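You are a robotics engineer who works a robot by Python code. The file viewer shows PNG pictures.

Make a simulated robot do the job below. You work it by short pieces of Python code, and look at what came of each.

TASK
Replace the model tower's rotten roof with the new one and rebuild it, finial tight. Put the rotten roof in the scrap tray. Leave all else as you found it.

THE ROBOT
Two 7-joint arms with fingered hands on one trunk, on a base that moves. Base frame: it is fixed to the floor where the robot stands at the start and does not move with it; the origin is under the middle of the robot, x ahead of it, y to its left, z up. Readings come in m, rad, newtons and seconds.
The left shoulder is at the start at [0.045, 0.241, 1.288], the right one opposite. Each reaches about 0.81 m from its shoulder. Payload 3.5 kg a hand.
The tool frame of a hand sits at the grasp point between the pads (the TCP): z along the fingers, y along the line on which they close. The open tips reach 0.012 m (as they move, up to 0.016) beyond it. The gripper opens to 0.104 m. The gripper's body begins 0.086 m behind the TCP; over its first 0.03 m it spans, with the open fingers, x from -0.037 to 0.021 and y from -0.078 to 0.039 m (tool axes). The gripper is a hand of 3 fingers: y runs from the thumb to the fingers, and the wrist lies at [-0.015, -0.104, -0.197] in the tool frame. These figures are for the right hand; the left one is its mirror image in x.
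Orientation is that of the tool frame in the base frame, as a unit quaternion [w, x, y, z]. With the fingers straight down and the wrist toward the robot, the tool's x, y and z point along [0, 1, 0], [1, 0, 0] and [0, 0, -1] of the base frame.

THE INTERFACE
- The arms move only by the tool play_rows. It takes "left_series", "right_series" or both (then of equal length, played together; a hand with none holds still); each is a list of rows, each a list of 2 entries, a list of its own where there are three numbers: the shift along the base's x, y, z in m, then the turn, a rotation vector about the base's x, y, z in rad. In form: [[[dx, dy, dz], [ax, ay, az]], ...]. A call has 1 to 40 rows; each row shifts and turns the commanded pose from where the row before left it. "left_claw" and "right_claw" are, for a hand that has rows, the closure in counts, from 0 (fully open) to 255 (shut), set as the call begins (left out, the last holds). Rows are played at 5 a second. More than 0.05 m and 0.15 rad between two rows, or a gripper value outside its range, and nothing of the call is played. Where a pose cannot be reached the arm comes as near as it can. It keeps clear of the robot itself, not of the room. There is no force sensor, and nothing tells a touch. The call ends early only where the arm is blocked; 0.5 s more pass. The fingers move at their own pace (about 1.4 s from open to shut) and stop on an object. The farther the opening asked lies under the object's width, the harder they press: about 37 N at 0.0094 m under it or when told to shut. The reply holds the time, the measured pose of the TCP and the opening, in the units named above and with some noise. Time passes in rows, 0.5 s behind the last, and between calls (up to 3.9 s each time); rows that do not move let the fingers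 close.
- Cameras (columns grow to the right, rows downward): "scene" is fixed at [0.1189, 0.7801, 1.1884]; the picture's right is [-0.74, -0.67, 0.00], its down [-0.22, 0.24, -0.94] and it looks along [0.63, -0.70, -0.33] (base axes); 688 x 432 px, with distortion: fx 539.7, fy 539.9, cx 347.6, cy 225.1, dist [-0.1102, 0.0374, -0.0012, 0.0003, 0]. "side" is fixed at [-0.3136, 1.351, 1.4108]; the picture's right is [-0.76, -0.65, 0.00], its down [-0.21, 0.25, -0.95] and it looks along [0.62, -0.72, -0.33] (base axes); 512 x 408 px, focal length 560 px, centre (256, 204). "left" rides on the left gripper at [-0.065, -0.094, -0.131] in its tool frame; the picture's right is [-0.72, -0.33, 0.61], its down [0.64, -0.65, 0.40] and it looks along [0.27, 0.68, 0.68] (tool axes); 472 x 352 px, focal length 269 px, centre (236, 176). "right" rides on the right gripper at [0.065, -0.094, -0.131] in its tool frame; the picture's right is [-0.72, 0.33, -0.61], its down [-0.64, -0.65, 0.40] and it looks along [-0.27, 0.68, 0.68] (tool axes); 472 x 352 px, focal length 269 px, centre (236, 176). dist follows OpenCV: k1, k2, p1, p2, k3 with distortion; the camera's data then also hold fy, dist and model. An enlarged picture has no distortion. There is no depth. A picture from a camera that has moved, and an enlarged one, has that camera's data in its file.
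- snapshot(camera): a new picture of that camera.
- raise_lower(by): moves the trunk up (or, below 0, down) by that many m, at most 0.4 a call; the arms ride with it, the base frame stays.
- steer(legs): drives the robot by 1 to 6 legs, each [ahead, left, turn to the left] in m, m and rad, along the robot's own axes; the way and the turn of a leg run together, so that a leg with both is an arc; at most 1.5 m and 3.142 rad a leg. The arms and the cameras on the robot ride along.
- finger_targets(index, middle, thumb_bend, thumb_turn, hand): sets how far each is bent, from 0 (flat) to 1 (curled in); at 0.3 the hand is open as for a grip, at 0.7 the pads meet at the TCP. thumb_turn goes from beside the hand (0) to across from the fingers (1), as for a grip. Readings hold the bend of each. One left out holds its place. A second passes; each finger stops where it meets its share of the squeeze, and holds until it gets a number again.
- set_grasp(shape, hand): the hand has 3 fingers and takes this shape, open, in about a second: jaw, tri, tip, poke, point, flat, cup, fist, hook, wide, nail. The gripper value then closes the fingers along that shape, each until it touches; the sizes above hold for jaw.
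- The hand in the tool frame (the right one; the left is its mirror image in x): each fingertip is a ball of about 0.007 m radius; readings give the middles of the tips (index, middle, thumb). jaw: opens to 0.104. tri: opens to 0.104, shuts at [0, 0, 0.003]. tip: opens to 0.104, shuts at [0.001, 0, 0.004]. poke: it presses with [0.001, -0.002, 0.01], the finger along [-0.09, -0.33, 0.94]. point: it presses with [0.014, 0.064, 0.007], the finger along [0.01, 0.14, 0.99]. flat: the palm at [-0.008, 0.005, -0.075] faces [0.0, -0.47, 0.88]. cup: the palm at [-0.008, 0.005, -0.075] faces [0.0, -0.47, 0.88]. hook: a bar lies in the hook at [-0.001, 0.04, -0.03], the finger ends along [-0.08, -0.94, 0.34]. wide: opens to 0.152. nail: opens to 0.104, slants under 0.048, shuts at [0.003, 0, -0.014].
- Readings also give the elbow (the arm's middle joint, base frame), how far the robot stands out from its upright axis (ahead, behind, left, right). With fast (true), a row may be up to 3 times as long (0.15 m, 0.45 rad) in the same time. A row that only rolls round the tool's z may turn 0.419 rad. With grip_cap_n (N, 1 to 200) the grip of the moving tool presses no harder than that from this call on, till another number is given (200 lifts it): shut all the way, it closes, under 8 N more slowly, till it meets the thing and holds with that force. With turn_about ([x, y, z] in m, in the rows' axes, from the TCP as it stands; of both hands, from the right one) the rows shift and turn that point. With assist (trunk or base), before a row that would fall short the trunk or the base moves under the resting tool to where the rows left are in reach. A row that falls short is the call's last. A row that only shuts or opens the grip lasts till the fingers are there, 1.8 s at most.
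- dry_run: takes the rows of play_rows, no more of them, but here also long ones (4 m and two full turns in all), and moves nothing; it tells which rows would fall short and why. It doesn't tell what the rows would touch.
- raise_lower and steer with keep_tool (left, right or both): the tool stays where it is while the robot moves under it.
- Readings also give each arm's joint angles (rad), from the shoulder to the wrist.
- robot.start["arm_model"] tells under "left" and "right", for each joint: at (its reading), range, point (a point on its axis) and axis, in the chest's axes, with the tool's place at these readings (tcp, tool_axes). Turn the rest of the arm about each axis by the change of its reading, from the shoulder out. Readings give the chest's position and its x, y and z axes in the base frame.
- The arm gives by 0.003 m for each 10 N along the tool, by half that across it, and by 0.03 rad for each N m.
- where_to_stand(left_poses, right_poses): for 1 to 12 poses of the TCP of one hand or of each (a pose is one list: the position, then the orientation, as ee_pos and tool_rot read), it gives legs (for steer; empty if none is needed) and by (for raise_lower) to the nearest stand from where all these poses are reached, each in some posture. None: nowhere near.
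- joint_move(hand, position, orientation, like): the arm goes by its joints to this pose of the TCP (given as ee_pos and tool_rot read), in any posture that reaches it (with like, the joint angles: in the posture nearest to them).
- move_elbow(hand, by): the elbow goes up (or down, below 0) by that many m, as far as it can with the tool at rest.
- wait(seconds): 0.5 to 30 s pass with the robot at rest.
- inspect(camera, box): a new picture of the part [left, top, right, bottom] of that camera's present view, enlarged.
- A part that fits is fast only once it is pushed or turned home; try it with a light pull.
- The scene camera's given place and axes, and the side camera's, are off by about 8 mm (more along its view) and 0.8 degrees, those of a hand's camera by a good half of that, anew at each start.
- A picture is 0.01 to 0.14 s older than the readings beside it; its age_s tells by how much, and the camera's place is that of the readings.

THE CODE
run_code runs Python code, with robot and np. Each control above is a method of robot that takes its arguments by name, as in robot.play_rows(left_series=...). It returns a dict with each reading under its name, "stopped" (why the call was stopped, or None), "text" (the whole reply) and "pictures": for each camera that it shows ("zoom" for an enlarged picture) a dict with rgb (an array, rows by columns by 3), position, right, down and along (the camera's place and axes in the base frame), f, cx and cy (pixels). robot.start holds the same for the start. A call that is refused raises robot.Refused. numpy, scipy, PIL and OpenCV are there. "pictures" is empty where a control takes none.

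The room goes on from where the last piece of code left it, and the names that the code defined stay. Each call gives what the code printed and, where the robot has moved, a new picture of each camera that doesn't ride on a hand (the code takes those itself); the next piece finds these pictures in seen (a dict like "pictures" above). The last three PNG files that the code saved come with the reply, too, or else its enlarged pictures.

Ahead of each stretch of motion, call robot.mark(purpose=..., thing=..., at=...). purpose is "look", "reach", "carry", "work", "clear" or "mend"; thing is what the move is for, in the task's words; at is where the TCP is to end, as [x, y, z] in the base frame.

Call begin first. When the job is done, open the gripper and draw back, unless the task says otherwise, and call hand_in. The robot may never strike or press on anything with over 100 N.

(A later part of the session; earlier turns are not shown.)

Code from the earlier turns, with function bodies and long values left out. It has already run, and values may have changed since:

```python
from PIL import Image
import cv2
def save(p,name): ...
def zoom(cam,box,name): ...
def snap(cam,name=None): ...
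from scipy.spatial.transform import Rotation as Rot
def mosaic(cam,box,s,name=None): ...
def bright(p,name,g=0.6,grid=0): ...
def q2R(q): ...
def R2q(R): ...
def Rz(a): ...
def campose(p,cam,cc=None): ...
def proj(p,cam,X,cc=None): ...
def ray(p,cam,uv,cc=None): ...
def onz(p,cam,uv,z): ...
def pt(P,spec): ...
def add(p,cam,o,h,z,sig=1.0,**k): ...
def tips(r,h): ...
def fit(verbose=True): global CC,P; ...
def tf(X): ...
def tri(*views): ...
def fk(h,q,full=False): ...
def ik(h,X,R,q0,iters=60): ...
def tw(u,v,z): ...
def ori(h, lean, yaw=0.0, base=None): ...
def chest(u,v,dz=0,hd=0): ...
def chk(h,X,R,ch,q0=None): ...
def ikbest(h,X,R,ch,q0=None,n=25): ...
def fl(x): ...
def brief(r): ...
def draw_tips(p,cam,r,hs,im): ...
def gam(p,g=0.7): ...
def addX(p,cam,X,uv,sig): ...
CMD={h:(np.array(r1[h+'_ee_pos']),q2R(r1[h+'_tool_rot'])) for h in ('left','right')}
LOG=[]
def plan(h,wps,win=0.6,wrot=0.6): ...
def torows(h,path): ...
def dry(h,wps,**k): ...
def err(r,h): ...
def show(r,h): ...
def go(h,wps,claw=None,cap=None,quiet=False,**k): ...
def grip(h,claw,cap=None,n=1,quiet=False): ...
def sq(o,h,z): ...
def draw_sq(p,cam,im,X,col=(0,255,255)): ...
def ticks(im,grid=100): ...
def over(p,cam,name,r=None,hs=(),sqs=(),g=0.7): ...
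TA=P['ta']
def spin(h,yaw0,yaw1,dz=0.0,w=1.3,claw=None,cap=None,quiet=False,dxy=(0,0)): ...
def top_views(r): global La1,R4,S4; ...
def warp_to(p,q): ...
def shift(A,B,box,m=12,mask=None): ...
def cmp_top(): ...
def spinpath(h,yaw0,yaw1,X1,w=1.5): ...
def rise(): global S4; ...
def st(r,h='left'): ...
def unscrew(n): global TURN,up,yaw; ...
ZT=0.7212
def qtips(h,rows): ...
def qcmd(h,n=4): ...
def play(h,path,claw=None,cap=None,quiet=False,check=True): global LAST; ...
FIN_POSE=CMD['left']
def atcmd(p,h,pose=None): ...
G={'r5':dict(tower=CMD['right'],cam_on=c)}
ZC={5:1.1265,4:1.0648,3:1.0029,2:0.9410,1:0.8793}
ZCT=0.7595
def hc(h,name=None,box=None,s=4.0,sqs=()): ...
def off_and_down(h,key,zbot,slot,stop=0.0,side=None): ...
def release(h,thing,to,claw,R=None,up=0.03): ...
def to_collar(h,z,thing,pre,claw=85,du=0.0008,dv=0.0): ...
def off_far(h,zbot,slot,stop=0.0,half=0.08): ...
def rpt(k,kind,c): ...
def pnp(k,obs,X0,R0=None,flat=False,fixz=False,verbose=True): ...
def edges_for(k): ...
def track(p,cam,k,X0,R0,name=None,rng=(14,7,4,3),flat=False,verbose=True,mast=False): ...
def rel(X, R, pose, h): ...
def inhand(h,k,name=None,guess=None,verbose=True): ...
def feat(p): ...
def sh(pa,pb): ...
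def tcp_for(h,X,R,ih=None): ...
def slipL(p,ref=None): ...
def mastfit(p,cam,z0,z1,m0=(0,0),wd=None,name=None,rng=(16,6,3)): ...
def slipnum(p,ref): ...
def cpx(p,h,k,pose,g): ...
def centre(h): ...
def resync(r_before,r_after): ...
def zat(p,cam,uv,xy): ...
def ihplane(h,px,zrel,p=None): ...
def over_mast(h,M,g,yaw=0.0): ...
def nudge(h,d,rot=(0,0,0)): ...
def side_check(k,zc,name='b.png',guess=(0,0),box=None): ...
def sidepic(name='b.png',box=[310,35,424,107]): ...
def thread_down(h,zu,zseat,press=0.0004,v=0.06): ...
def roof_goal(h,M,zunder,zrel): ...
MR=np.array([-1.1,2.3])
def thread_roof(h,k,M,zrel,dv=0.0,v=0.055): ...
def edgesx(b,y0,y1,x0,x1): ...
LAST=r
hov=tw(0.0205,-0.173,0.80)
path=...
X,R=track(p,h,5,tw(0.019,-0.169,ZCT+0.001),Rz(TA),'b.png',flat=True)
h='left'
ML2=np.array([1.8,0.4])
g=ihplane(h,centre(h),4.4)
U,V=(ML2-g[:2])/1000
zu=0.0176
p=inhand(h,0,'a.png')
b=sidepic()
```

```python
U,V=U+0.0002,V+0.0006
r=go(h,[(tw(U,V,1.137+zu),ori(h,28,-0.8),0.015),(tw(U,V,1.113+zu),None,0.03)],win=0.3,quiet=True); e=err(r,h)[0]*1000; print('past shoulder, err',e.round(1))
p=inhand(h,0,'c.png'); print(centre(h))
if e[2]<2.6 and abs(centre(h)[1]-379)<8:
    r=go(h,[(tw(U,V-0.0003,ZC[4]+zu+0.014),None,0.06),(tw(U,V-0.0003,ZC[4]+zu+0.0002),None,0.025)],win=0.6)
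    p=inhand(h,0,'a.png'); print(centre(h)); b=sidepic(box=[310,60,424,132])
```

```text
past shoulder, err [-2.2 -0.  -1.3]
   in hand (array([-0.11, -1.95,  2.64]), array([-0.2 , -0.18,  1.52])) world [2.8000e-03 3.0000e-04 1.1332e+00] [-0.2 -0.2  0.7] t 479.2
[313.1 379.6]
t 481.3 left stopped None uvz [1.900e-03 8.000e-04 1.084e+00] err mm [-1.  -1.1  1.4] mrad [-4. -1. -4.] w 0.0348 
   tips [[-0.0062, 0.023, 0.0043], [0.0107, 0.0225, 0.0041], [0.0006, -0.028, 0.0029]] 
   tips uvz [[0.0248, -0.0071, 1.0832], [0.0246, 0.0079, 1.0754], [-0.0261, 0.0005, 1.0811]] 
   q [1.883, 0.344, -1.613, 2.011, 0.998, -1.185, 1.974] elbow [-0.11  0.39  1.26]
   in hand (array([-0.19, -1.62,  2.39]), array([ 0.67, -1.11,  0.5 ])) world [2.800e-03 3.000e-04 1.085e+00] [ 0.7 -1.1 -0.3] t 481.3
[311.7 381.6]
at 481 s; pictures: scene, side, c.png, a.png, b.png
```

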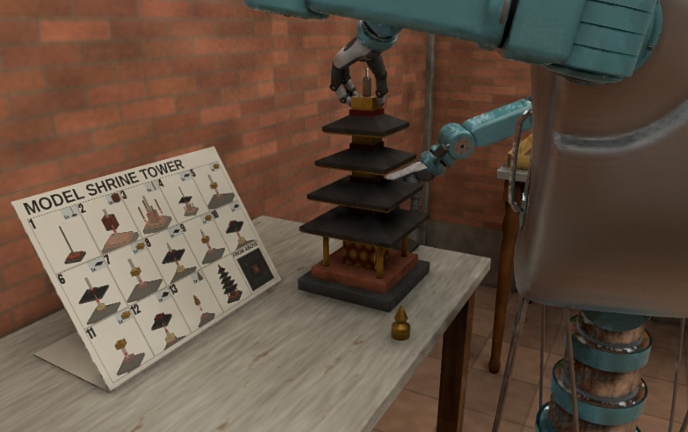

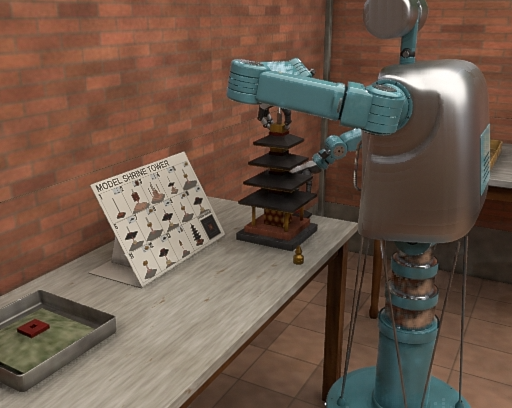

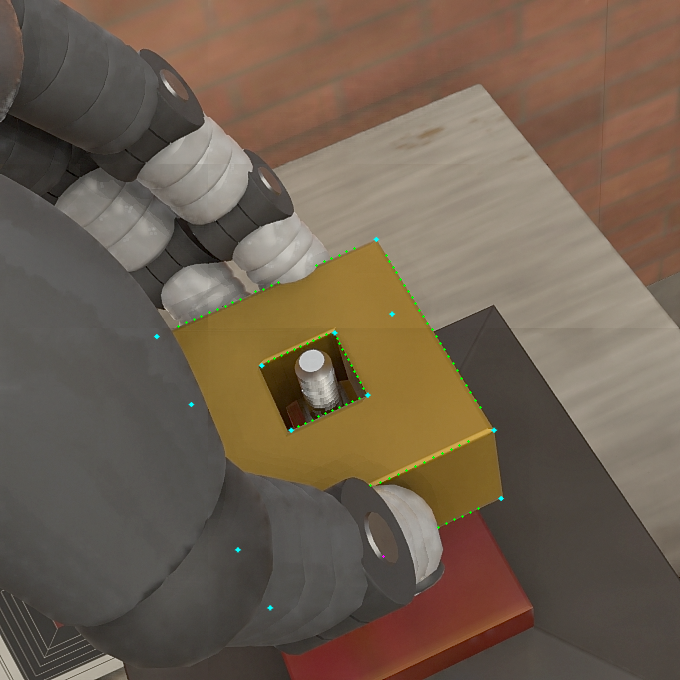

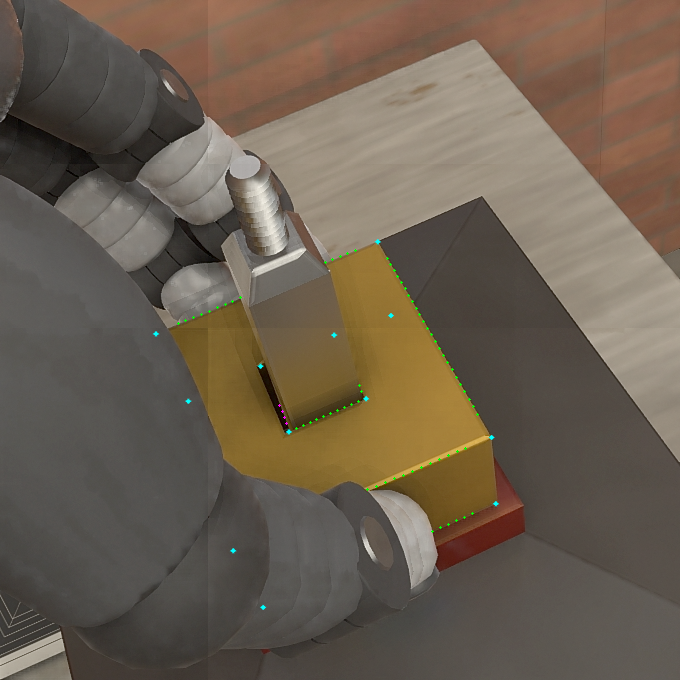

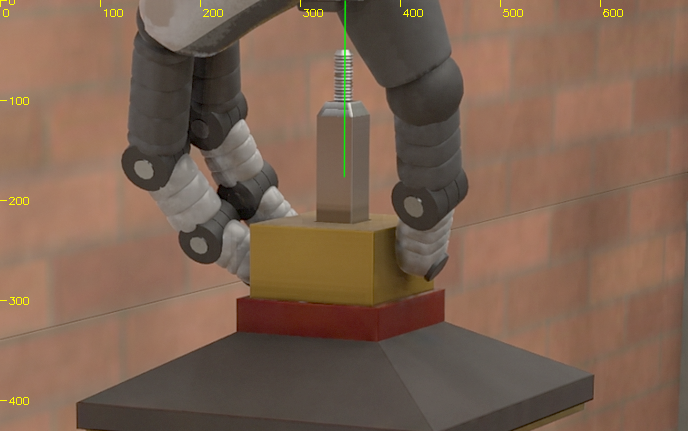

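```python
h='left'; X=tf(CMD[h][0])
print(np.round(tf(FIN_POSE[0]) if isinstance(FIN_POSE,tuple) else FIN_POSE,4))
hovF=tw(-0.15,0.16,0.80)
w1=[(tw(X[0],X[1]+0.008,X[2]+0.012),None,0.05),(tw(-0.01,0.09,1.105),None,0.13),(tw(-0.075,0.165,1.05),ori(h,10,-18),0.16,0.8),(tw(-0.11,0.165,0.93),ori(h,0,-32),0.16),(hovF,ori(h,0,-45),0.16)]
dry(h,w1,win=0.6)
def dryposes(h,poses):
    rows=torows(h,poses); return robot.dry_run(**{h+'_series':rows})['text']
top=tw(0,0,1.146)
ps=[(tw(0,0.09,1.12),ori(h,20,0)),(tw(0,0.03,1.19),ori(h,0,0)),(top,ori(h,0,0)),(top,ori(h,0,45)),(top,ori(h,0,0)),(top,ori(h,0,-45)),(top,ori(h,0,-90)),(top,ori(h,0,-135))]
print(dryposes(h,ps))
bF=mosaic('scene',[345,285,459,357],6.0); im=gam(bF,0.6)
for z in (ZT,ZT+0.02,ZT+0.0558):
    for c in proj(bF,'scene',[tw(-0.147,0.162,z)]): cv2.circle(im,(int(c[0]*16),int(c[1]*16)),32,(0,255,255),-1,cv2.LINE_AA,4)
ticks(im); Image.fromarray(im).save('a.png')
for hh,c,rr in LOG[:70]:
    t=tf(c[0]); yw=np.degrees(Rot.from_matrix(c[1]@ori(hh,0,0).T).as_rotvec())
    if rr['time']<125: print(hh,rr['time'],np.round(t,4),np.round(yw,0),rr[hh+'_grip_width'],np.round(rr[hh+'_joint angles'],2))
```

```text
[-0.15    0.16    0.7362]
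left 20 rows, max 0.031 0.117 left hand would fall short: row 13 (row 13: joint 4 at its end (1 is at the shoulder); short by 0.031 m and 0.07 rad; another posture of the arm reaches the last pose; with assist the robot looks for a place from which the rows are in reach)
left fingertips at the last pose, as now bent (base frame): [[0.574, 0.117, 0.795], [0.584, 0.131, 0.795], [0.535, 0.15, 0.796]]
every row is in reach
left fingertips at the last pose, as now bent (base frame): [[0.722, -0.006, 1.141], [0.736, -0.015, 1.141], [0.755, 0.033, 1.142]]
left 7.5 [ 1.00e-04 -4.00e-04  1.21e+00] [  -0.   -0. -130.] 0.0578 [ 1.71 -0.08 -1.16  0.78  1.97 -1.75 -1.25]
right 10.9 [ 0.     -0.0954  1.031 ] [54. 12. -0.] 0.1521 [ 0.2   0.21  0.14  2.01  1.   -1.35  0.46]
right 13.0 [-0.     -0.04    1.0282] [54. 12.  0.] 0.1408 [ 0.21  0.23 -0.06  2.05  0.88 -1.22  0.61]
right 14.6 [-0.     -0.04    1.0282] [54. 12.  0.] 0.1233 [ 0.2   0.23 -0.06  2.05  0.88 -1.22  0.61]
left 16.7 [-0.0000e+00  1.0000e-03  1.1446e+00] [  -0.   -0. -130.] 0.0578 [ 1.64 -0.01 -1.33  0.9   2.04 -1.6  -1.3 ]
left 19.1 [4.0000e-04 1.4000e-03 1.1428e+00] [  -0.   -0. -130.] 0.019 [ 1.63 -0.01 -1.33  0.9   2.04 -1.6  -1.3 ]
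left 20.0 [4.0000e-04 1.4000e-03 1.1428e+00] [  -0.   -0. -130.] 0.019 [ 1.63 -0.01 -1.33  0.9   2.04 -1.6  -1.3 ]
left 21.7 [4.0000e-04 1.4000e-03 1.1428e+00] [  -0.   -0. -105.] 0.0187 [ 1.64  0.18 -1.38  1.26  1.94 -1.28 -0.77]
left 24.8 [4.0000e-04 1.4000e-03 1.1434e+00] [ 0.  0. 30.] 0.018 [ 1.9  -0.11 -1.66  1.48  1.28 -1.79  2.05]
left 25.8 [4.0000e-04 1.4000e-03 1.1464e+00] [ 0.  0. 30.] 0.0181 [ 1.9  -0.1  -1.66  1.48  1.27 -1.79  2.06]
left 30.0 [4.0000e-04 1.6000e-03 1.1432e+00] [  -0.   -0. -135.] 0.0466 [ 1.65 -0.06 -1.36  0.81  2.08 -1.66 -1.41]
left 34.9 [4.0000e-04 8.0000e-04 1.1462e+00] [ 0.  0. 40.] 0.0183 [ 1.91 -0.18 -1.7   1.37  1.35 -1.85  2.17]
left 38.9 [6.0000e-04 2.0000e-03 1.1442e+00] [  -0.   -0. -135.] 0.0476 [ 1.65 -0.05 -1.35  0.82  2.08 -1.65 -1.4 ]
left 43.2 [8.0000e-04 8.0000e-04 1.1472e+00] [ 0.  0. 45.] 0.0186 [ 1.92 -0.2  -1.7   1.31  1.37 -1.88  2.23]
left 47.4 [6.0000e-04 2.0000e-03 1.1448e+00] [  -0.   -0. -135.] 0.0479 [ 1.67 -0.06 -1.38  0.81  2.11 -1.65 -1.41]
left 52.1 [8.0000e-04 8.0000e-04 1.1478e+00] [ 0.  0. 45.] 0.021 [ 1.9  -0.21 -1.69  1.31  1.36 -1.89  2.22]
left 56.3 [6.0000e-04 2.0000e-03 1.1454e+00] [  -0.   -0. -135.] 0.0464 [ 1.66 -0.06 -1.36  0.81  2.1  -1.66 -1.41]
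left 60.6 [8.0000e-04 8.0000e-04 1.1484e+00] [ 0.  0. 45.] 0.0196 [ 1.91 -0.2  -1.69  1.32  1.36 -1.89  2.22]
left 64.8 [0.0012 0.0022 1.1444] [  -0.   -0. -135.] 0.0462 [ 1.65 -0.05 -1.35  0.82  2.08 -1.65 -1.41]
left 69.3 [1.2000e-03 8.0000e-04 1.1474e+00] [ 0.  0. 45.] 0.0246 [ 1.91 -0.2  -1.69  1.31  1.36 -1.89  2.22]
left 73.5 [0.0012 0.0022 1.1447] [  -0.   -0. -135.] 0.0437 [ 1.65 -0.06 -1.34  0.81  2.07 -1.66 -1.41]
left 77.7 [1.2000e-03 8.0000e-04 1.1477e+00] [ 0.  0. 45.] 0.0231 [ 1.9  -0.21 -1.68  1.3   1.35 -1.9   2.21]
left 81.7 [0.0012 0.0022 1.1453] [  -0.   -0. -135.] 0.0448 [ 1.65 -0.06 -1.34  0.81  2.07 -1.67 -1.41]
left 85.7 [1.2000e-03 8.0000e-04 1.1483e+00] [ 0.  0. 45.] 0.023 [ 1.91 -0.2  -1.68  1.3   1.36 -1.89  2.22]
left 89.8 [0.0012 0.0022 1.1459] [  -0.   -0. -135.] 0.0444 [ 1.66 -0.06 -1.34  0.81  2.08 -1.67 -1.4 ]
left 93.9 [1.2000e-03 8.0000e-04 1.1489e+00] [ 0.  0. 45.] 0.0226 [ 1.9  -0.2  -1.68  1.3   1.36 -1.9   2.22]
left 96.9 [-0.15   0.16   0.742] [  0.   0. -45.] 0.0232 [ 1.94  0.65 -1.8   2.51  1.03 -1.39  1.69]
left 100.4 [-0.15   0.16   0.742] [  0.   0. -45.] 0.0228 [ 1.02  0.62 -2.14  1.8  -0.16 -0.67  1.48]
left 101.6 [-0.15    0.16    0.7362] [  0.   0. -45.] 0.0233 [ 1.    0.61 -2.13  1.77 -0.17 -0.66  1.48]
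left 105.5 [-0.12  0.18  0.86] [-10.   0. -25.] 0.0595 [ 1.24  0.85 -2.06  2.15  0.12 -0.81  1.6 ]
right 112.0 [-0.    -0.008  1.162] [25.  6.  0.] 0.147 [ 0.9   0.3  -0.48  2.16  0.68 -1.87  1.08]
right 114.2 [ 8.0000e-04 -2.0000e-03  1.1255e+00] [25.  6.  0.] 0.0672 [ 0.83  0.36 -0.56  2.17  0.64 -1.74  1.1 ]
right 115.8 [ 8.0000e-04 -2.0000e-03  1.1255e+00] [25.  6.  0.] 0.0417 [ 0.83  0.36 -0.56  2.17  0.64 -1.74  1.1 ]
right 120.8 [ 0.0208 -0.172   0.7645] [25.  6.  0.] 0.0399 [ 0.28  0.55 -0.49  1.3   0.96 -0.56  0.19]
right 121.8 [ 0.0208 -0.172   0.7582] [25.  6.  0.] 0.0399 [ 0.28  0.54 -0.5   1.27  0.98 -0.55  0.16]
right 124.8 [ 0.01 -0.18  0.83] [25.  6.  0.] 0.0701 [ 0.2   0.66 -0.41  1.61  0.86 -0.73  0.39]
at 481 s; pictures: scene, side, a.png
```

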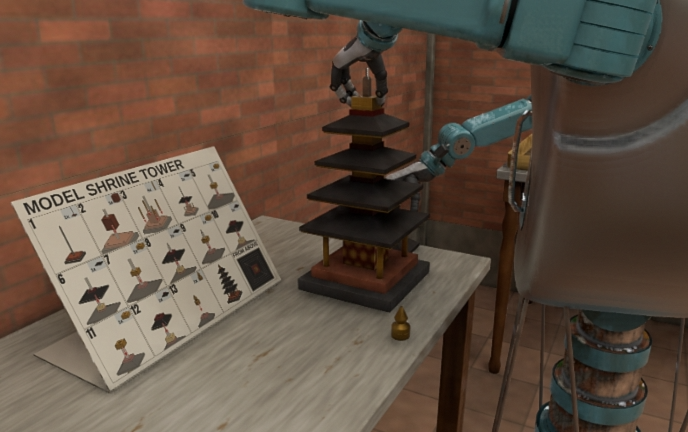

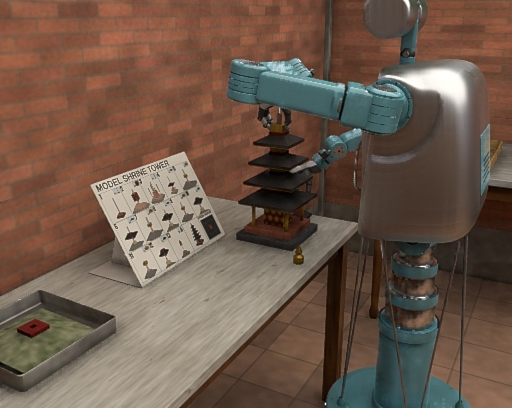

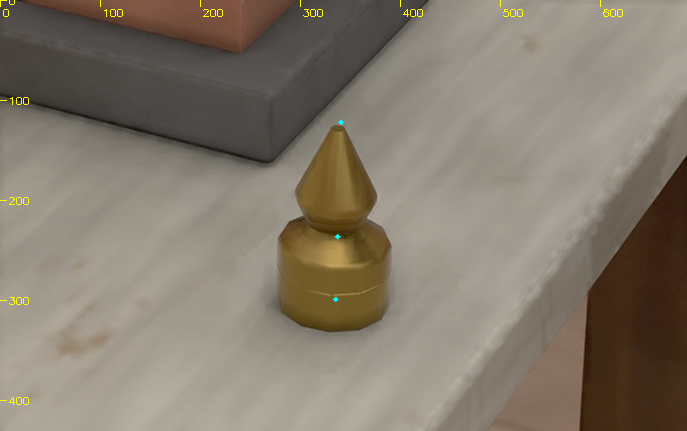

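```python
h='left'; X=tf(CMD[h][0])
base_w=[(tw(X[0],X[1]+0.008,X[2]+0.012),None,0.05),(tw(-0.005,0.09,1.105),None,0.13)]
for yawF in (-45,-60,-30):
  for mid in ([(-0.02,0.165,1.04,15,-15),(-0.06,0.17,0.88,4,yawF*0.8)],[(-0.03,0.165,1.04,15,-15),(-0.09,0.165,0.87,0,yawF)]):
    w=base_w+[(tw(*m[:3]),ori(h,m[3],m[4]),0.16,0.8) for m in mid]+[(tw(-0.147,0.162,0.80),ori(h,0,yawF),0.14),(tw(-0.147,0.162,0.7362),None,0.1)]
    print(yawF,mid); dry(h,w,win=0.6)
print(LAST['text'])
```

```text
-45 [(-0.02, 0.165, 1.04, 15, -15), (-0.06, 0.17, 0.88, 4, -36.0)]
left 24 rows, max 0.031 0.101 every row is in reach
left fingertips at the last pose, as now bent (base frame): [[0.577, 0.119, 0.731], [0.586, 0.134, 0.731], [0.538, 0.153, 0.732]]
-45 [(-0.03, 0.165, 1.04, 15, -15), (-0.09, 0.165, 0.87, 0, -45)]
left 23 rows, max 0.032 0.103 every row is in reach
left fingertips at the last pose, as now bent (base frame): [[0.577, 0.119, 0.731], [0.586, 0.133, 0.731], [0.538, 0.152, 0.732]]
-60 [(-0.02, 0.165, 1.04, 15, -15), (-0.06, 0.17, 0.88, 4, -48.0)]
left 24 rows, max 0.031 0.114 every row is in reach
left fingertips at the last pose, as now bent (base frame): [[0.572, 0.116, 0.731], [0.584, 0.127, 0.731], [0.543, 0.158, 0.732]]
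-60 [(-0.03, 0.165, 1.04, 15, -15), (-0.09, 0.165, 0.87, 0, -60)]
left 23 rows, max 0.032 0.145 every row is in reach
left fingertips at the last pose, as now bent (base frame): [[0.572, 0.116, 0.731], [0.584, 0.127, 0.731], [0.543, 0.158, 0.732]]
-30 [(-0.02, 0.165, 1.04, 15, -15), (-0.06, 0.17, 0.88, 4, -24.0)]
left 24 rows, max 0.031 0.101 every row is in reach
left fingertips at the last pose, as now bent (base frame): [[0.581, 0.124, 0.731], [0.586, 0.14, 0.731], [0.534, 0.146, 0.732]]
-30 [(-0.03, 0.165, 1.04, 15, -15), (-0.09, 0.165, 0.87, 0, -30)]
left 23 rows, max 0.032 0.103 every row is in reach
left fingertips at the last pose, as now bent (base frame): [[0.581, 0.124, 0.731], [0.586, 0.14, 0.731], [0.534, 0.146, 0.732]]
time: 481.3
left_ee_pos: [0.742, 0.012, 1.084]
left_tool_rot: [0.189, 0.615, 0.75, -0.154]
left_grip_width: 0.0348
left_shape: jaw
left_bend: [0.58, 0.58, 0.55, 1.0]
left_fingertips: [[-0.0062, 0.023, 0.0043], [0.0107, 0.0225, 0.0041], [0.0006, -0.028, 0.0029]]
left_joint angles: [1.883, 0.344, -1.613, 2.011, 0.998, -1.185, 1.974]
left_elbow: [0.5523, 0.3693, 1.264]
right_ee_pos: [0.7977, -0.1538, 0.7988]
right_tool_rot: [-0.192, 0.609, 0.755, 0.152]
right_grip_width: 0.0692
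right_shape: tip
right_bend: [0.43, 0.93, 0.43, 1.0]
right_fingertips: [[-0.0001, 0.0417, 0.0036], [-0.0091, -0.0043, -0.0464], [-0.0003, -0.0434, 0.0029]]
right_joint angles: [0.613, 1.082, -1.028, 1.798, 0.831, -0.468, 0.983]
right_elbow: [0.5363, -0.4668, 1.0726]
left joints allow a turn about the tool's z of: [1.047, -1.745]
trunk travel left (down, up): [-0.304, 0.45]
robot x, y, heading: [0.2776, -0.0188, 0.219]
stands out: [0.535, 0.24, 0.368, 0.568]
chest position: [0.3217, -0.0086, 1.2087]
chest axes: [[0.9676, 0.2196, -0.1243], [-0.2213, 0.9752, 0.0], [0.1212, 0.0275, 0.9922]]
at 481 s; pictures: scene, side
```

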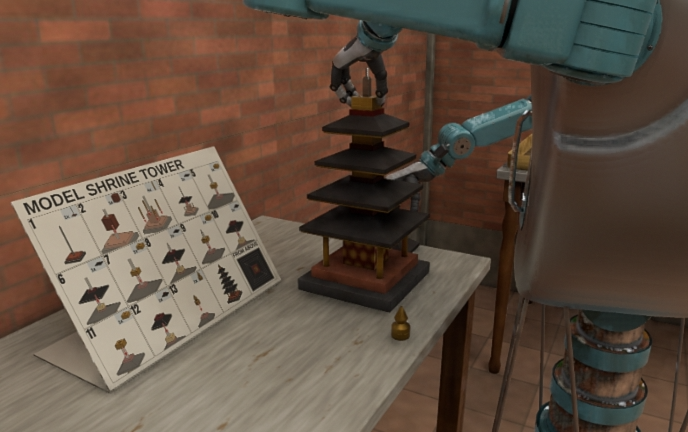

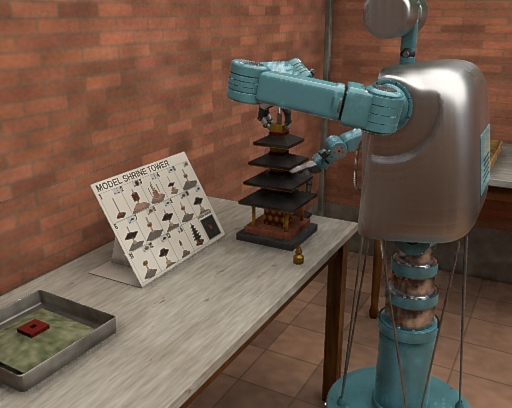

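```python
h='left'; hovF=tw(-0.149,0.161,0.80)
robot.mark(purpose='clear',thing='spacer 4',at=fl(hovF))
w=base_w+[(tw(-0.03,0.172,1.04),ori(h,15,-15),0.16,0.8),(tw(-0.09,0.172,0.87),ori(h,0,-45),0.16,0.8),(hovF,None,0.14)]
r=play(h,[CMD[h]]*2+plan(h,w,win=0.6),claw=108)
pF=hc(h,'b.png',box=[150,150,340,350],s=4.0)
h='right'
p=hc(h,None,box=[120,130,340,350],s=4.0)
X,R=track(p,h,5,tw(0.019,-0.169,ZCT+0.001),Rz(TA),'a.png',flat=False)
print(G['r5']['rest'] if not isinstance(G['r5']['rest'],dict) else 'dict')
b=sidepic('c.png',box=[310,60,424,132])
```

```text
t 487.0 left stopped None uvz [-0.1516  0.161   0.7986] err mm [-2.6 -0.  -1.4] mrad [ 2. -1.  2.] w 0.0585 
   tips [[-0.0054, 0.0359, 0.0041], [0.011, 0.0371, 0.004], [0.0012, -0.0379, 0.0021]] 
   tips uvz [[-0.13, 0.1318, 0.7945], [-0.1176, 0.1426, 0.7946], [-0.1776, 0.1886, 0.7965]] 
   q [1.271, 0.761, -2.058, 2.313, 0.138, -0.974, 1.257] elbow [-0.19  0.5   1.1 ]
  uvz [ 0.0184 -0.17    0.7649] rot [-1.24  0.46  0.74] inl 137 / 159
dict
at 487 s; pictures: scene, side, b.png, a.png, c.png
```

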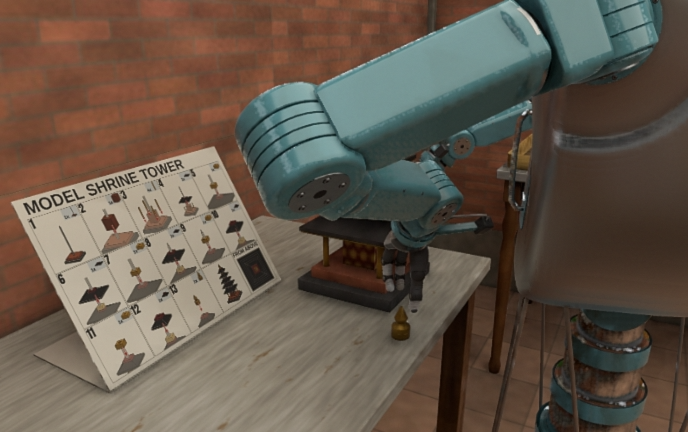

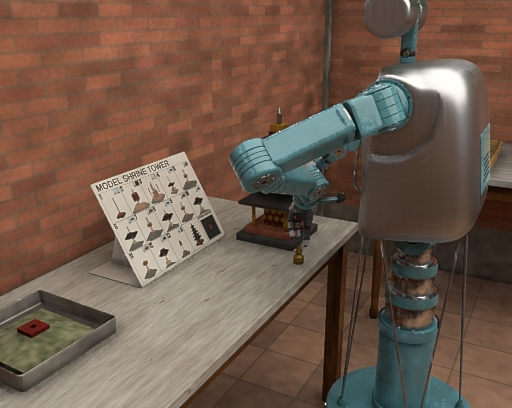

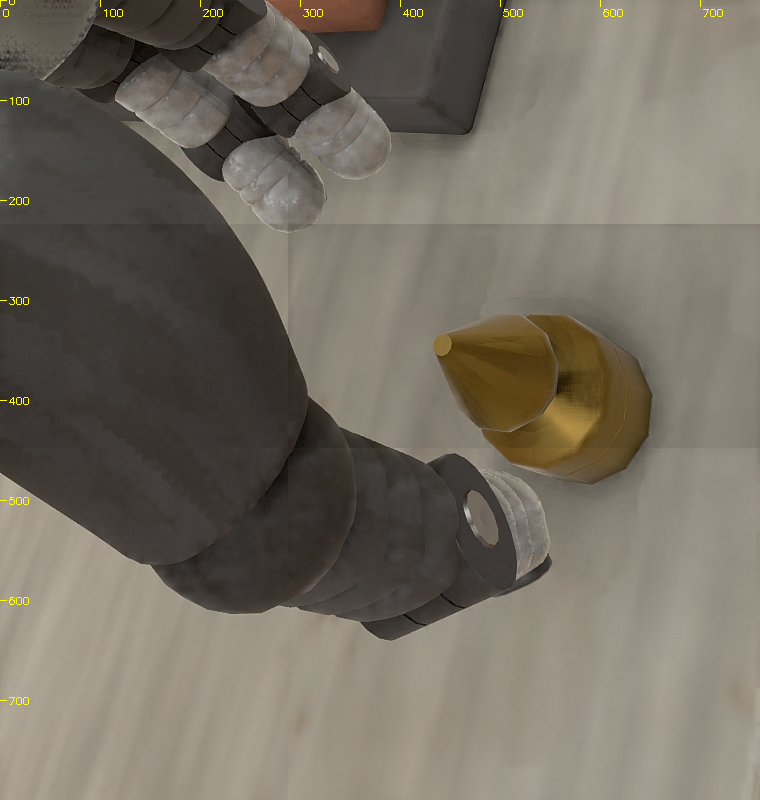

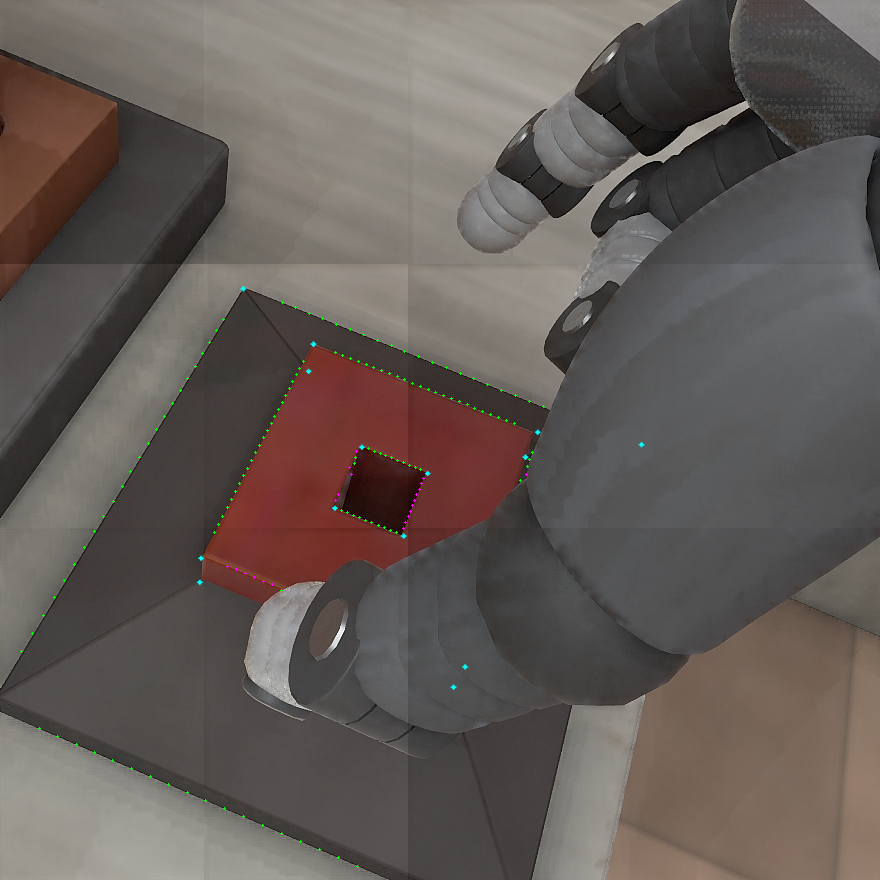

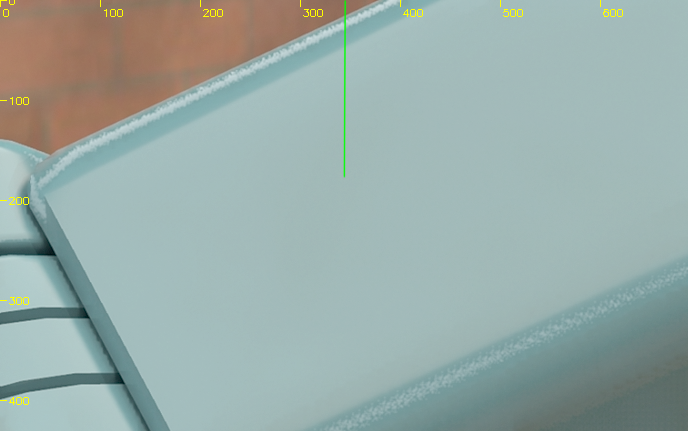

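```python
h='right'; Rr=ori(h,28,0.6)
robot.mark(purpose='reach',thing='roof 5',at=fl(tw(0.022,-0.1715,0.7585)))
r=go(h,[(tw(0.022,-0.172,0.778),Rr,0.06),(tw(0.022,-0.1715,0.7587),None,0.04)],claw=85,win=0.5)
r=grip(h,255,cap=22,n=10)
robot.mark(purpose='carry',thing='roof 5',at=fl(tw(0,0,1.1255)))
r=go(h,[(tw(0.022,-0.1715,0.784),None,0.04)],win=0.4)
p=inhand(h,5,'a.png',guess=([-4,1,0.5],[0,0,0])); print(centre(h), ihplane(h,centre(h),0.6))
print('finial tip',tf(onz(pF,'left',[442.5,344.5],ZT+0.0558)))
```

```text
t 488.6 right stopped None uvz [ 0.0226 -0.1711  0.7582] err mm [ 0.6  0.4 -0.5] mrad [ 5.  4. -5.] w 0.0692 
   tips [[-0.0001, 0.0417, 0.0036], [-0.0091, -0.0043, -0.0464], [-0.0003, -0.0434, 0.0029]] 
   tips uvz [[0.0643, -0.1693, 0.7548], [0.0186, -0.2011, 0.7948], [-0.0208, -0.1703, 0.7557]] 
   q [0.599, 1.0, -1.073, 1.651, 0.846, -0.375, 0.901] elbow [-0.3  -0.41  1.05]
t 491.8 right stopped None uvz [ 0.0227 -0.1715  0.7585] err mm [ 0.7  0.  -0.2] mrad [ 7.  1. -5.] w 0.0393 
   tips [[0.0014, 0.026, 0.0041], [-0.0082, -0.0033, -0.0581], [-0.0013, -0.0313, 0.0021]] 
   tips uvz [[0.0487, -0.1682, 0.7555], [0.0196, -0.2063, 0.8057], [-0.0086, -0.1718, 0.7561]] 
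   q [0.595, 1.0, -1.068, 1.653, 0.84, -0.375, 0.906] elbow [-0.29 -0.41  1.05]
t 493.5 right stopped None uvz [ 0.0228 -0.1716  0.7822] err mm [ 0.8 -0.1 -1.8] mrad [ 4.  6. -4.] w 0.0254 
   tips [[0.0025, 0.0031, -0.0019], [-0.0076, -0.0015, -0.0594], [0.0021, -0.0081, -0.0009]] 
   tips uvz [[0.0259, -0.1703, 0.785], [0.0218, -0.2064, 0.831], [0.0147, -0.1702, 0.784]] 
   q [0.607, 1.045, -1.042, 1.737, 0.845, -0.435, 0.935] elbow [-0.3  -0.42  1.06]
   in hand (array([ 0.  ,  1.76, -9.95]), array([-7.54, -1.15,  0.25])) world [ 0.022  -0.1697  0.774 ] [-7.5 -1.2  0.8] t 493.5
[297.8 414.1] [-6.44985358  1.48467098  0.6       ]
finial tip [-0.14496223  0.16116201  0.777     ]
at 494 s; pictures: scene, side, a.png
```

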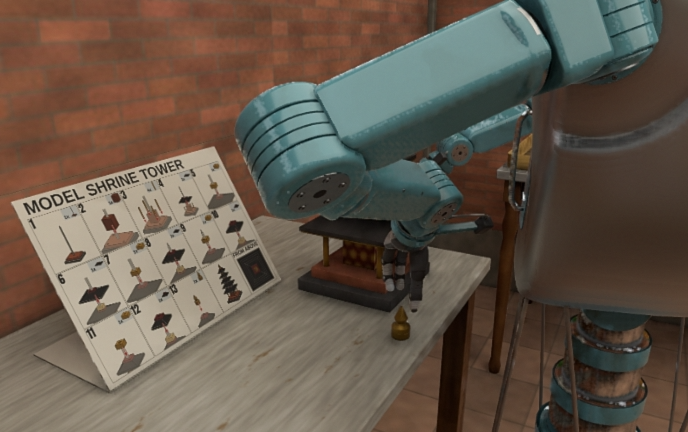

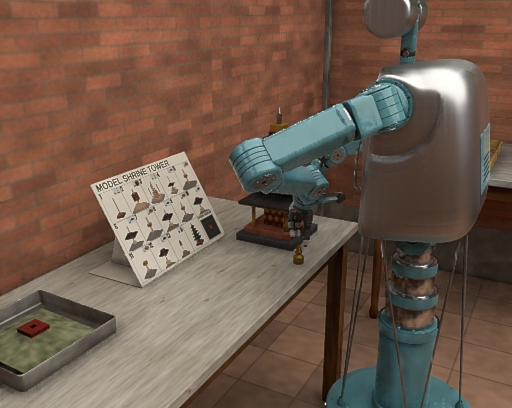

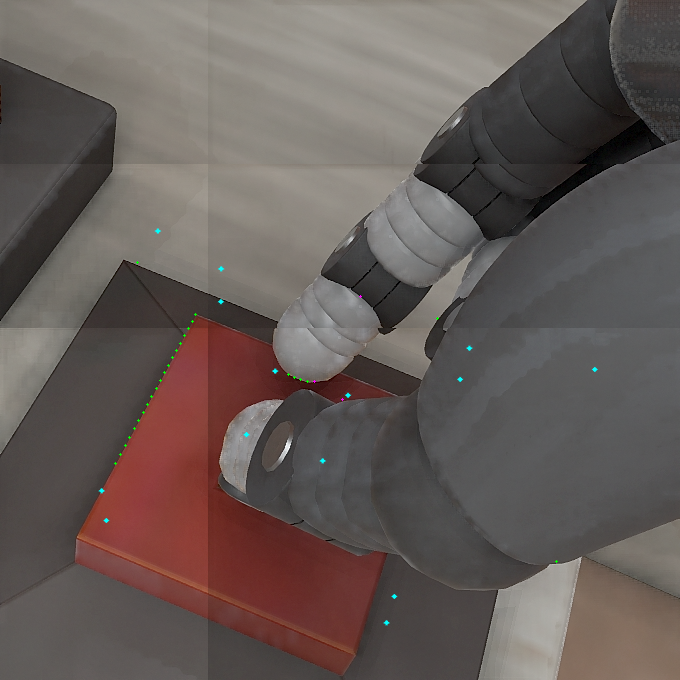

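```python
h='right'
p=hc(h,None,box=[120,130,340,350],s=4.0)
X,R=track(p,h,5,tw(0.0184,-0.170,0.7645),Rz(TA),'a.png',flat=False)
print('hole/collar corners on z=ZCT:')
for i,(hh,c,rr) in enumerate(LOG):
    t=tf(c[0])
    if rr.get(hh+'_shape')=='tip' and rr[hh+'_grip_width']<0.045 and (LOG[i-1][2][hh+'_grip_width']>0.05 or (i>1 and LOG[i-2][2][hh+'_grip_width']>0.05)):
        print(hh,rr['time'],np.round(t,4),'err',np.round((np.array(rr[hh+'_ee_pos'])-c[0])@Rz(TA)*1000,1),rr[hh+'_grip_width'],(np.array(rr[hh+'_fingertips'])[[0,2]]*1000).round(1).tolist())
s=mosaic('side',[280,170,366,238],6.0); over(s,'side','b.png')
```

```text
uvz [ 0.018  -0.1682  0.7605] rot [-0.61 -0.27  0.99] inl 131 / 150
hole/collar corners on z=ZCT:
right 115.8 [ 8.0000e-04 -2.0000e-03  1.1255e+00] err [0.8 1.  0.7] 0.0417 [[0.4, 25.0, 3.6], [-0.1, -31.7, 3.5]]
right 120.8 [ 0.0208 -0.172   0.7645] err [ 0.3  0.2 -0.8] 0.0399 [[0.4, 25.0, 3.6], [-0.8, -30.8, 3.5]]
right 144.5 [ 8.0000e-04 -2.0000e-03  1.0638e+00] err [ 0.3 -0.1 -0. ] 0.0421 [[-0.3, 27.1, 4.0], [0.0, -30.0, 2.9]]
right 150.0 [-0.1272 -0.172   0.7582] err [1.8 0.8 1.4] 0.0392 [[-0.2, 26.6, 4.0], [0.0, -30.0, 2.9]]
left 177.7 [8.0000e-04 1.5000e-03 1.0019e+00] err [ 1.6 -0.2  1.5] 0.0415 [[-0.1, 25.3, 3.9], [0.3, -31.2, 3.3]]
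left 184.8 [0.0648 0.4835 0.7632] err [-0.1 -0.3 -0.3] 0.0003 [[-1.8, 2.8, 4.2], [1.1, -5.4, 2.2]]
left 189.2 [-0.0335  0.4674  0.7656] err [1.6 0.3 0.9] 0.0427 [[0.0, 25.8, 4.1], [-0.7, -34.4, 2.9]]
left 190.7 [-0.0335  0.4674  0.7876] err [ 0.9 -0.   1. ] 0.0389 [[0.8, 25.4, 3.3], [0.3, -33.8, 2.8]]
right 210.1 [ 8.00e-04 -2.00e-03  9.59e-01] err [ 0.  -0.8 -0.5] 0.0356 [[-0.7, 22.6, 4.1], [0.3, -28.2, 3.0]]
right 216.7 [ 0.1258 -0.167   0.7389] err [1.  1.7 3.7] 0.0347 [[1.3, 22.4, 4.0], [0.3, -28.2, 3.0]]
left 226.8 [5.000e-04 1.500e-03 9.385e-01] err [ 2.4 -1.1  3.9] 0.0389 [[0.9, 24.7, 4.2], [0.7, -31.9, 3.4]]
left 228.2 [5.000e-04 1.500e-03 9.585e-01] err [ 1.9 -0.4 -0.9] 0.0349 [[0.4, 25.4, 3.9], [1.3, -31.2, 2.9]]
left 268.8 [0.0012 0.0012 0.8783] err [1.3 0.1 3. ] 0.0338 [[0.5, 23.6, 4.0], [0.0, -32.8, 3.3]]
left 270.5 [0.0012 0.0012 0.9003] err [ 1.2 -0.9 -2.8] 0.0329 [[1.1, 23.9, 3.9], [1.2, -31.8, 3.0]]
left 304.1 [-0.0367  0.3005  0.7585] err [-0.1 -1.6  3.1] 0.0344 [[-0.1, 23.3, 3.1], [1.3, -33.0, 3.0]]
left 305.7 [-0.0367  0.3005  0.7835] err [-0.3 -0.  -0.7] 0.034 [[-0.1, 23.3, 3.1], [0.7, -33.4, 3.0]]
left 346.9 [-0.1037  0.4978  0.758 ] err [-0.3 -1.9  1.6] 0.0393 [[-4.6, 25.5, 3.8], [-0.7, -32.6, 2.4]]
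left 348.4 [-0.1037  0.4978  0.783 ] err [0.9 0.4 0.7] 0.0362 [[0.3, 23.6, 4.1], [-0.7, -32.6, 2.4]]
left 392.1 [0.068  0.4853 0.758 ] err [ 0.6 -2.8  2.2] 0.0357 [[-1.5, 22.8, 4.0], [-2.3, -33.8, 3.2]]
left 393.8 [0.068  0.4853 0.783 ] err [-0.5 -1.2 -1.5] 0.0359 [[0.9, 23.4, 4.0], [-3.1, -32.7, 2.8]]
right 448.1 [-0.126  -0.1695  0.758 ] err [2.6 1.7 2.7] 0.0359 [[-0.3, 22.9, 3.9], [-0.7, -33.5, 1.9]]
right 449.8 [-0.126  -0.1695  0.783 ] err [-0.1 -0.3  0.1] 0.037 [[-0.5, 24.2, 3.9], [-0.8, -32.8, 3.5]]
right 491.8 [ 0.022  -0.1715  0.7587] err [ 0.7  0.  -0.2] 0.0393 [[1.4, 26.0, 4.1], [-1.3, -31.3, 2.1]]
right 493.5 [ 0.022  -0.1715  0.784 ] err [ 0.8 -0.1 -1.8] 0.0254 [[2.5, 3.1, -1.9], [2.1, -8.1, -0.9]]
at 494 s; pictures: a.png, b.png
```

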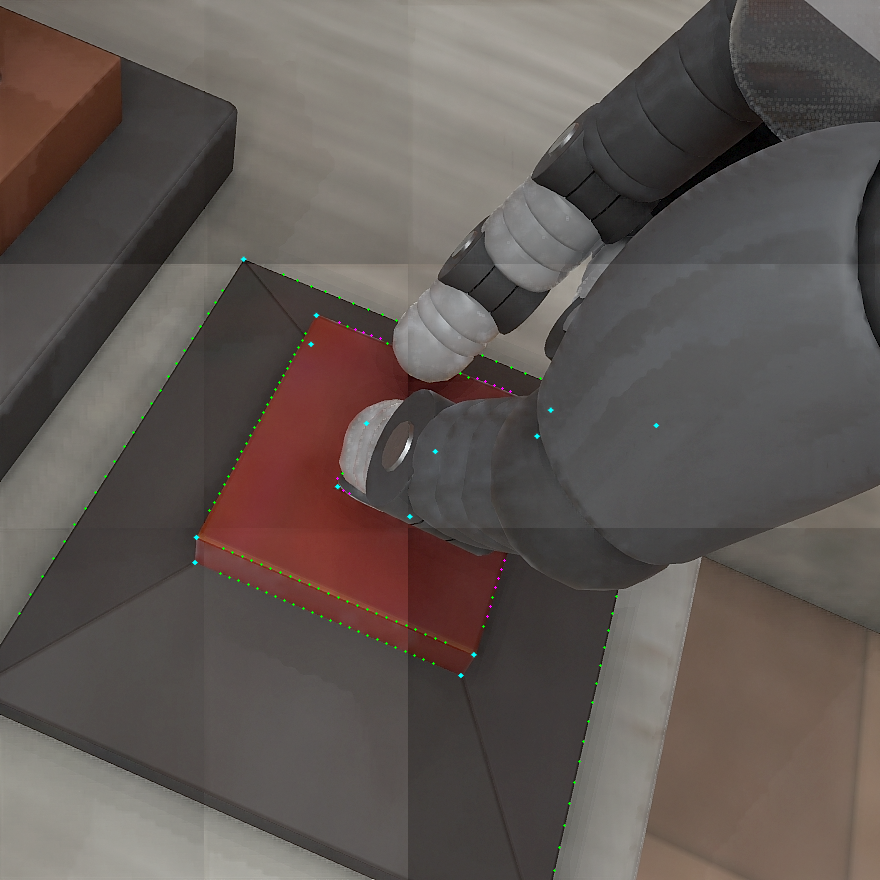

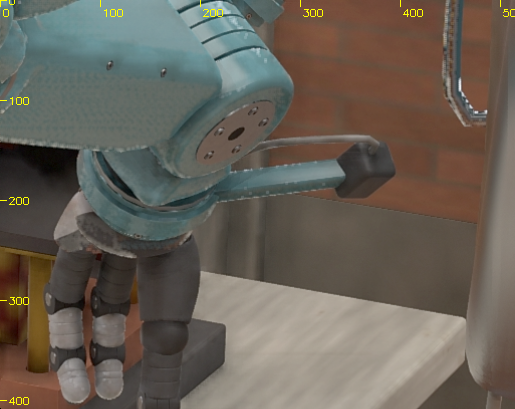

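```python
h='right'; Rr=ori(h,28,1.0)
robot.mark(purpose='mend',thing='roof 5',at=fl(tw(0.0205,-0.170,0.7562)))
r=play(h,[CMD[h]]*3+plan(h,[(tw(0.0205,-0.170,0.775),Rr,0.02),(tw(0.0205,-0.170,0.7562),None,0.035)],win=0.4),claw=85)
p=inhand(h,5,'b.png',guess=([-2.5,1.5,3.5],[0,0,0]))
r=grip(h,255,cap=22,n=10)
p=inhand(h,5,'a.png')
```

```text
t 497.3 right stopped None uvz [ 0.0208 -0.1692  0.7548] err mm [ 0.3  0.8 -1.4] mrad [ 5.  4. -1.] w 0.0706 
   tips [[0.0002, 0.0422, 0.0041], [-0.0081, -0.0038, -0.0475], [0.0011, -0.0435, 0.0031]] 
   tips uvz [[0.0629, -0.1664, 0.7511], [0.0176, -0.1989, 0.7928], [-0.0228, -0.1675, 0.7528]] 
   q [0.59, 0.997, -1.072, 1.649, 0.85, -0.368, 0.885] elbow [-0.3  -0.41  1.05]
   in hand (array([-2.49,  2.19,  6.53]), array([-0.83,  0.07, -0.15])) world [ 0.018  -0.1679  0.7627] [-0.8  0.1  0.8] t 497.3
t 500.5 right stopped None uvz [ 0.02   -0.1704  0.756 ] err mm [-0.5 -0.4 -0.2] mrad [ 6.  0. -2.] w 0.046 
   tips [[0.0002, 0.0279, 0.0039], [-0.008, -0.0043, -0.0512], [0.0, -0.0323, 0.0025]] 
   tips uvz [[0.0479, -0.1679, 0.7527], [0.0162, -0.2018, 0.7973], [-0.0123, -0.1697, 0.7538]] 
   q [0.59, 0.998, -1.07, 1.651, 0.85, -0.368, 0.887] elbow [-0.3  -0.41  1.05]
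   in hand (array([-2.92,  2.38,  4.8 ]), array([-0.81,  0.21, -0.2 ])) world [ 0.0175 -0.1677  0.761 ] [-0.8  0.2  0.8] t 500.5
at 501 s; pictures: scene, side, b.png, a.png
```

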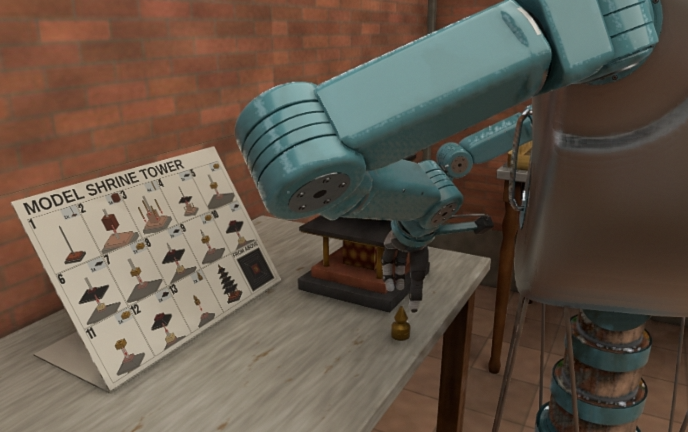

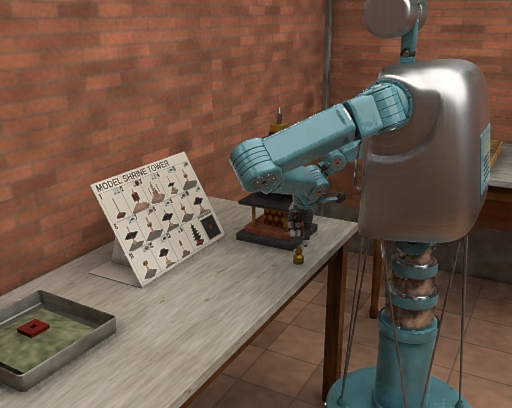

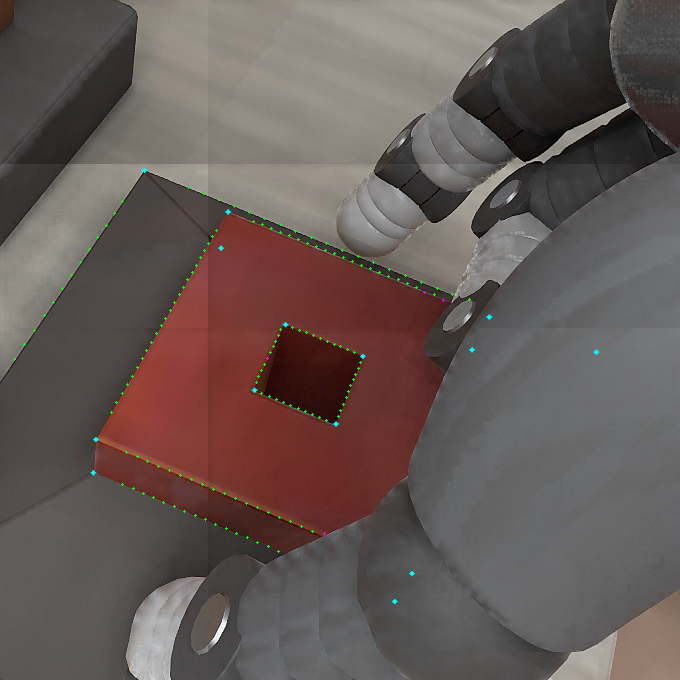

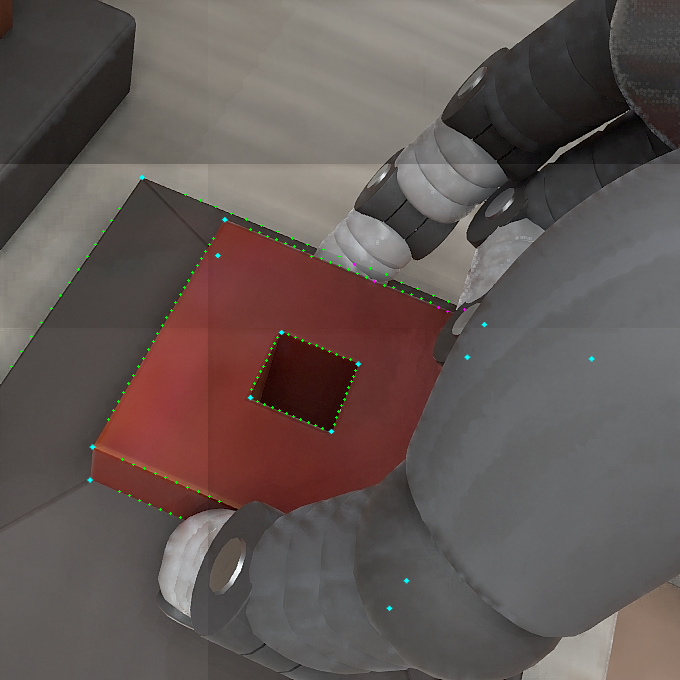

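```python
h='right'
robot.mark(purpose='carry',thing='roof 5',at=fl(tw(0,0,1.1255)))
r=go(h,[(tw(0.0205,-0.170,0.7595),None,0.004),(tw(0.0205,-0.170,0.765),None,0.012)],win=0.3)
p=inhand(h,5,'a.png'); print(centre(h), LAST['right_bend'])
```

```text
t 502.6 right stopped None uvz [ 0.021  -0.1694  0.7637] err mm [ 0.5  0.6 -1.3] mrad [ 5.  4. -1.] w 0.0401 
   tips [[-0.0002, 0.0258, 0.0037], [-0.0077, -0.0031, -0.0554], [-0.0007, -0.0315, 0.0021]] 
   tips uvz [[0.0468, -0.1674, 0.7602], [0.0187, -0.2024, 0.8088], [-0.0105, -0.1695, 0.7617]] 
   q [0.593, 1.012, -1.059, 1.679, 0.85, -0.393, 0.897] elbow [-0.3  -0.41  1.05]
   in hand (array([-2.69,  2.14,  3.12]), array([ 0.35,  1.08, -0.17])) world [ 0.0178 -0.1679  0.7681] [0.3 1.1 0.8] t 502.6
[305.2 385. ] [0.55, 0.98, 0.53, 1.0]
at 503 s; pictures: scene, side, a.png
```

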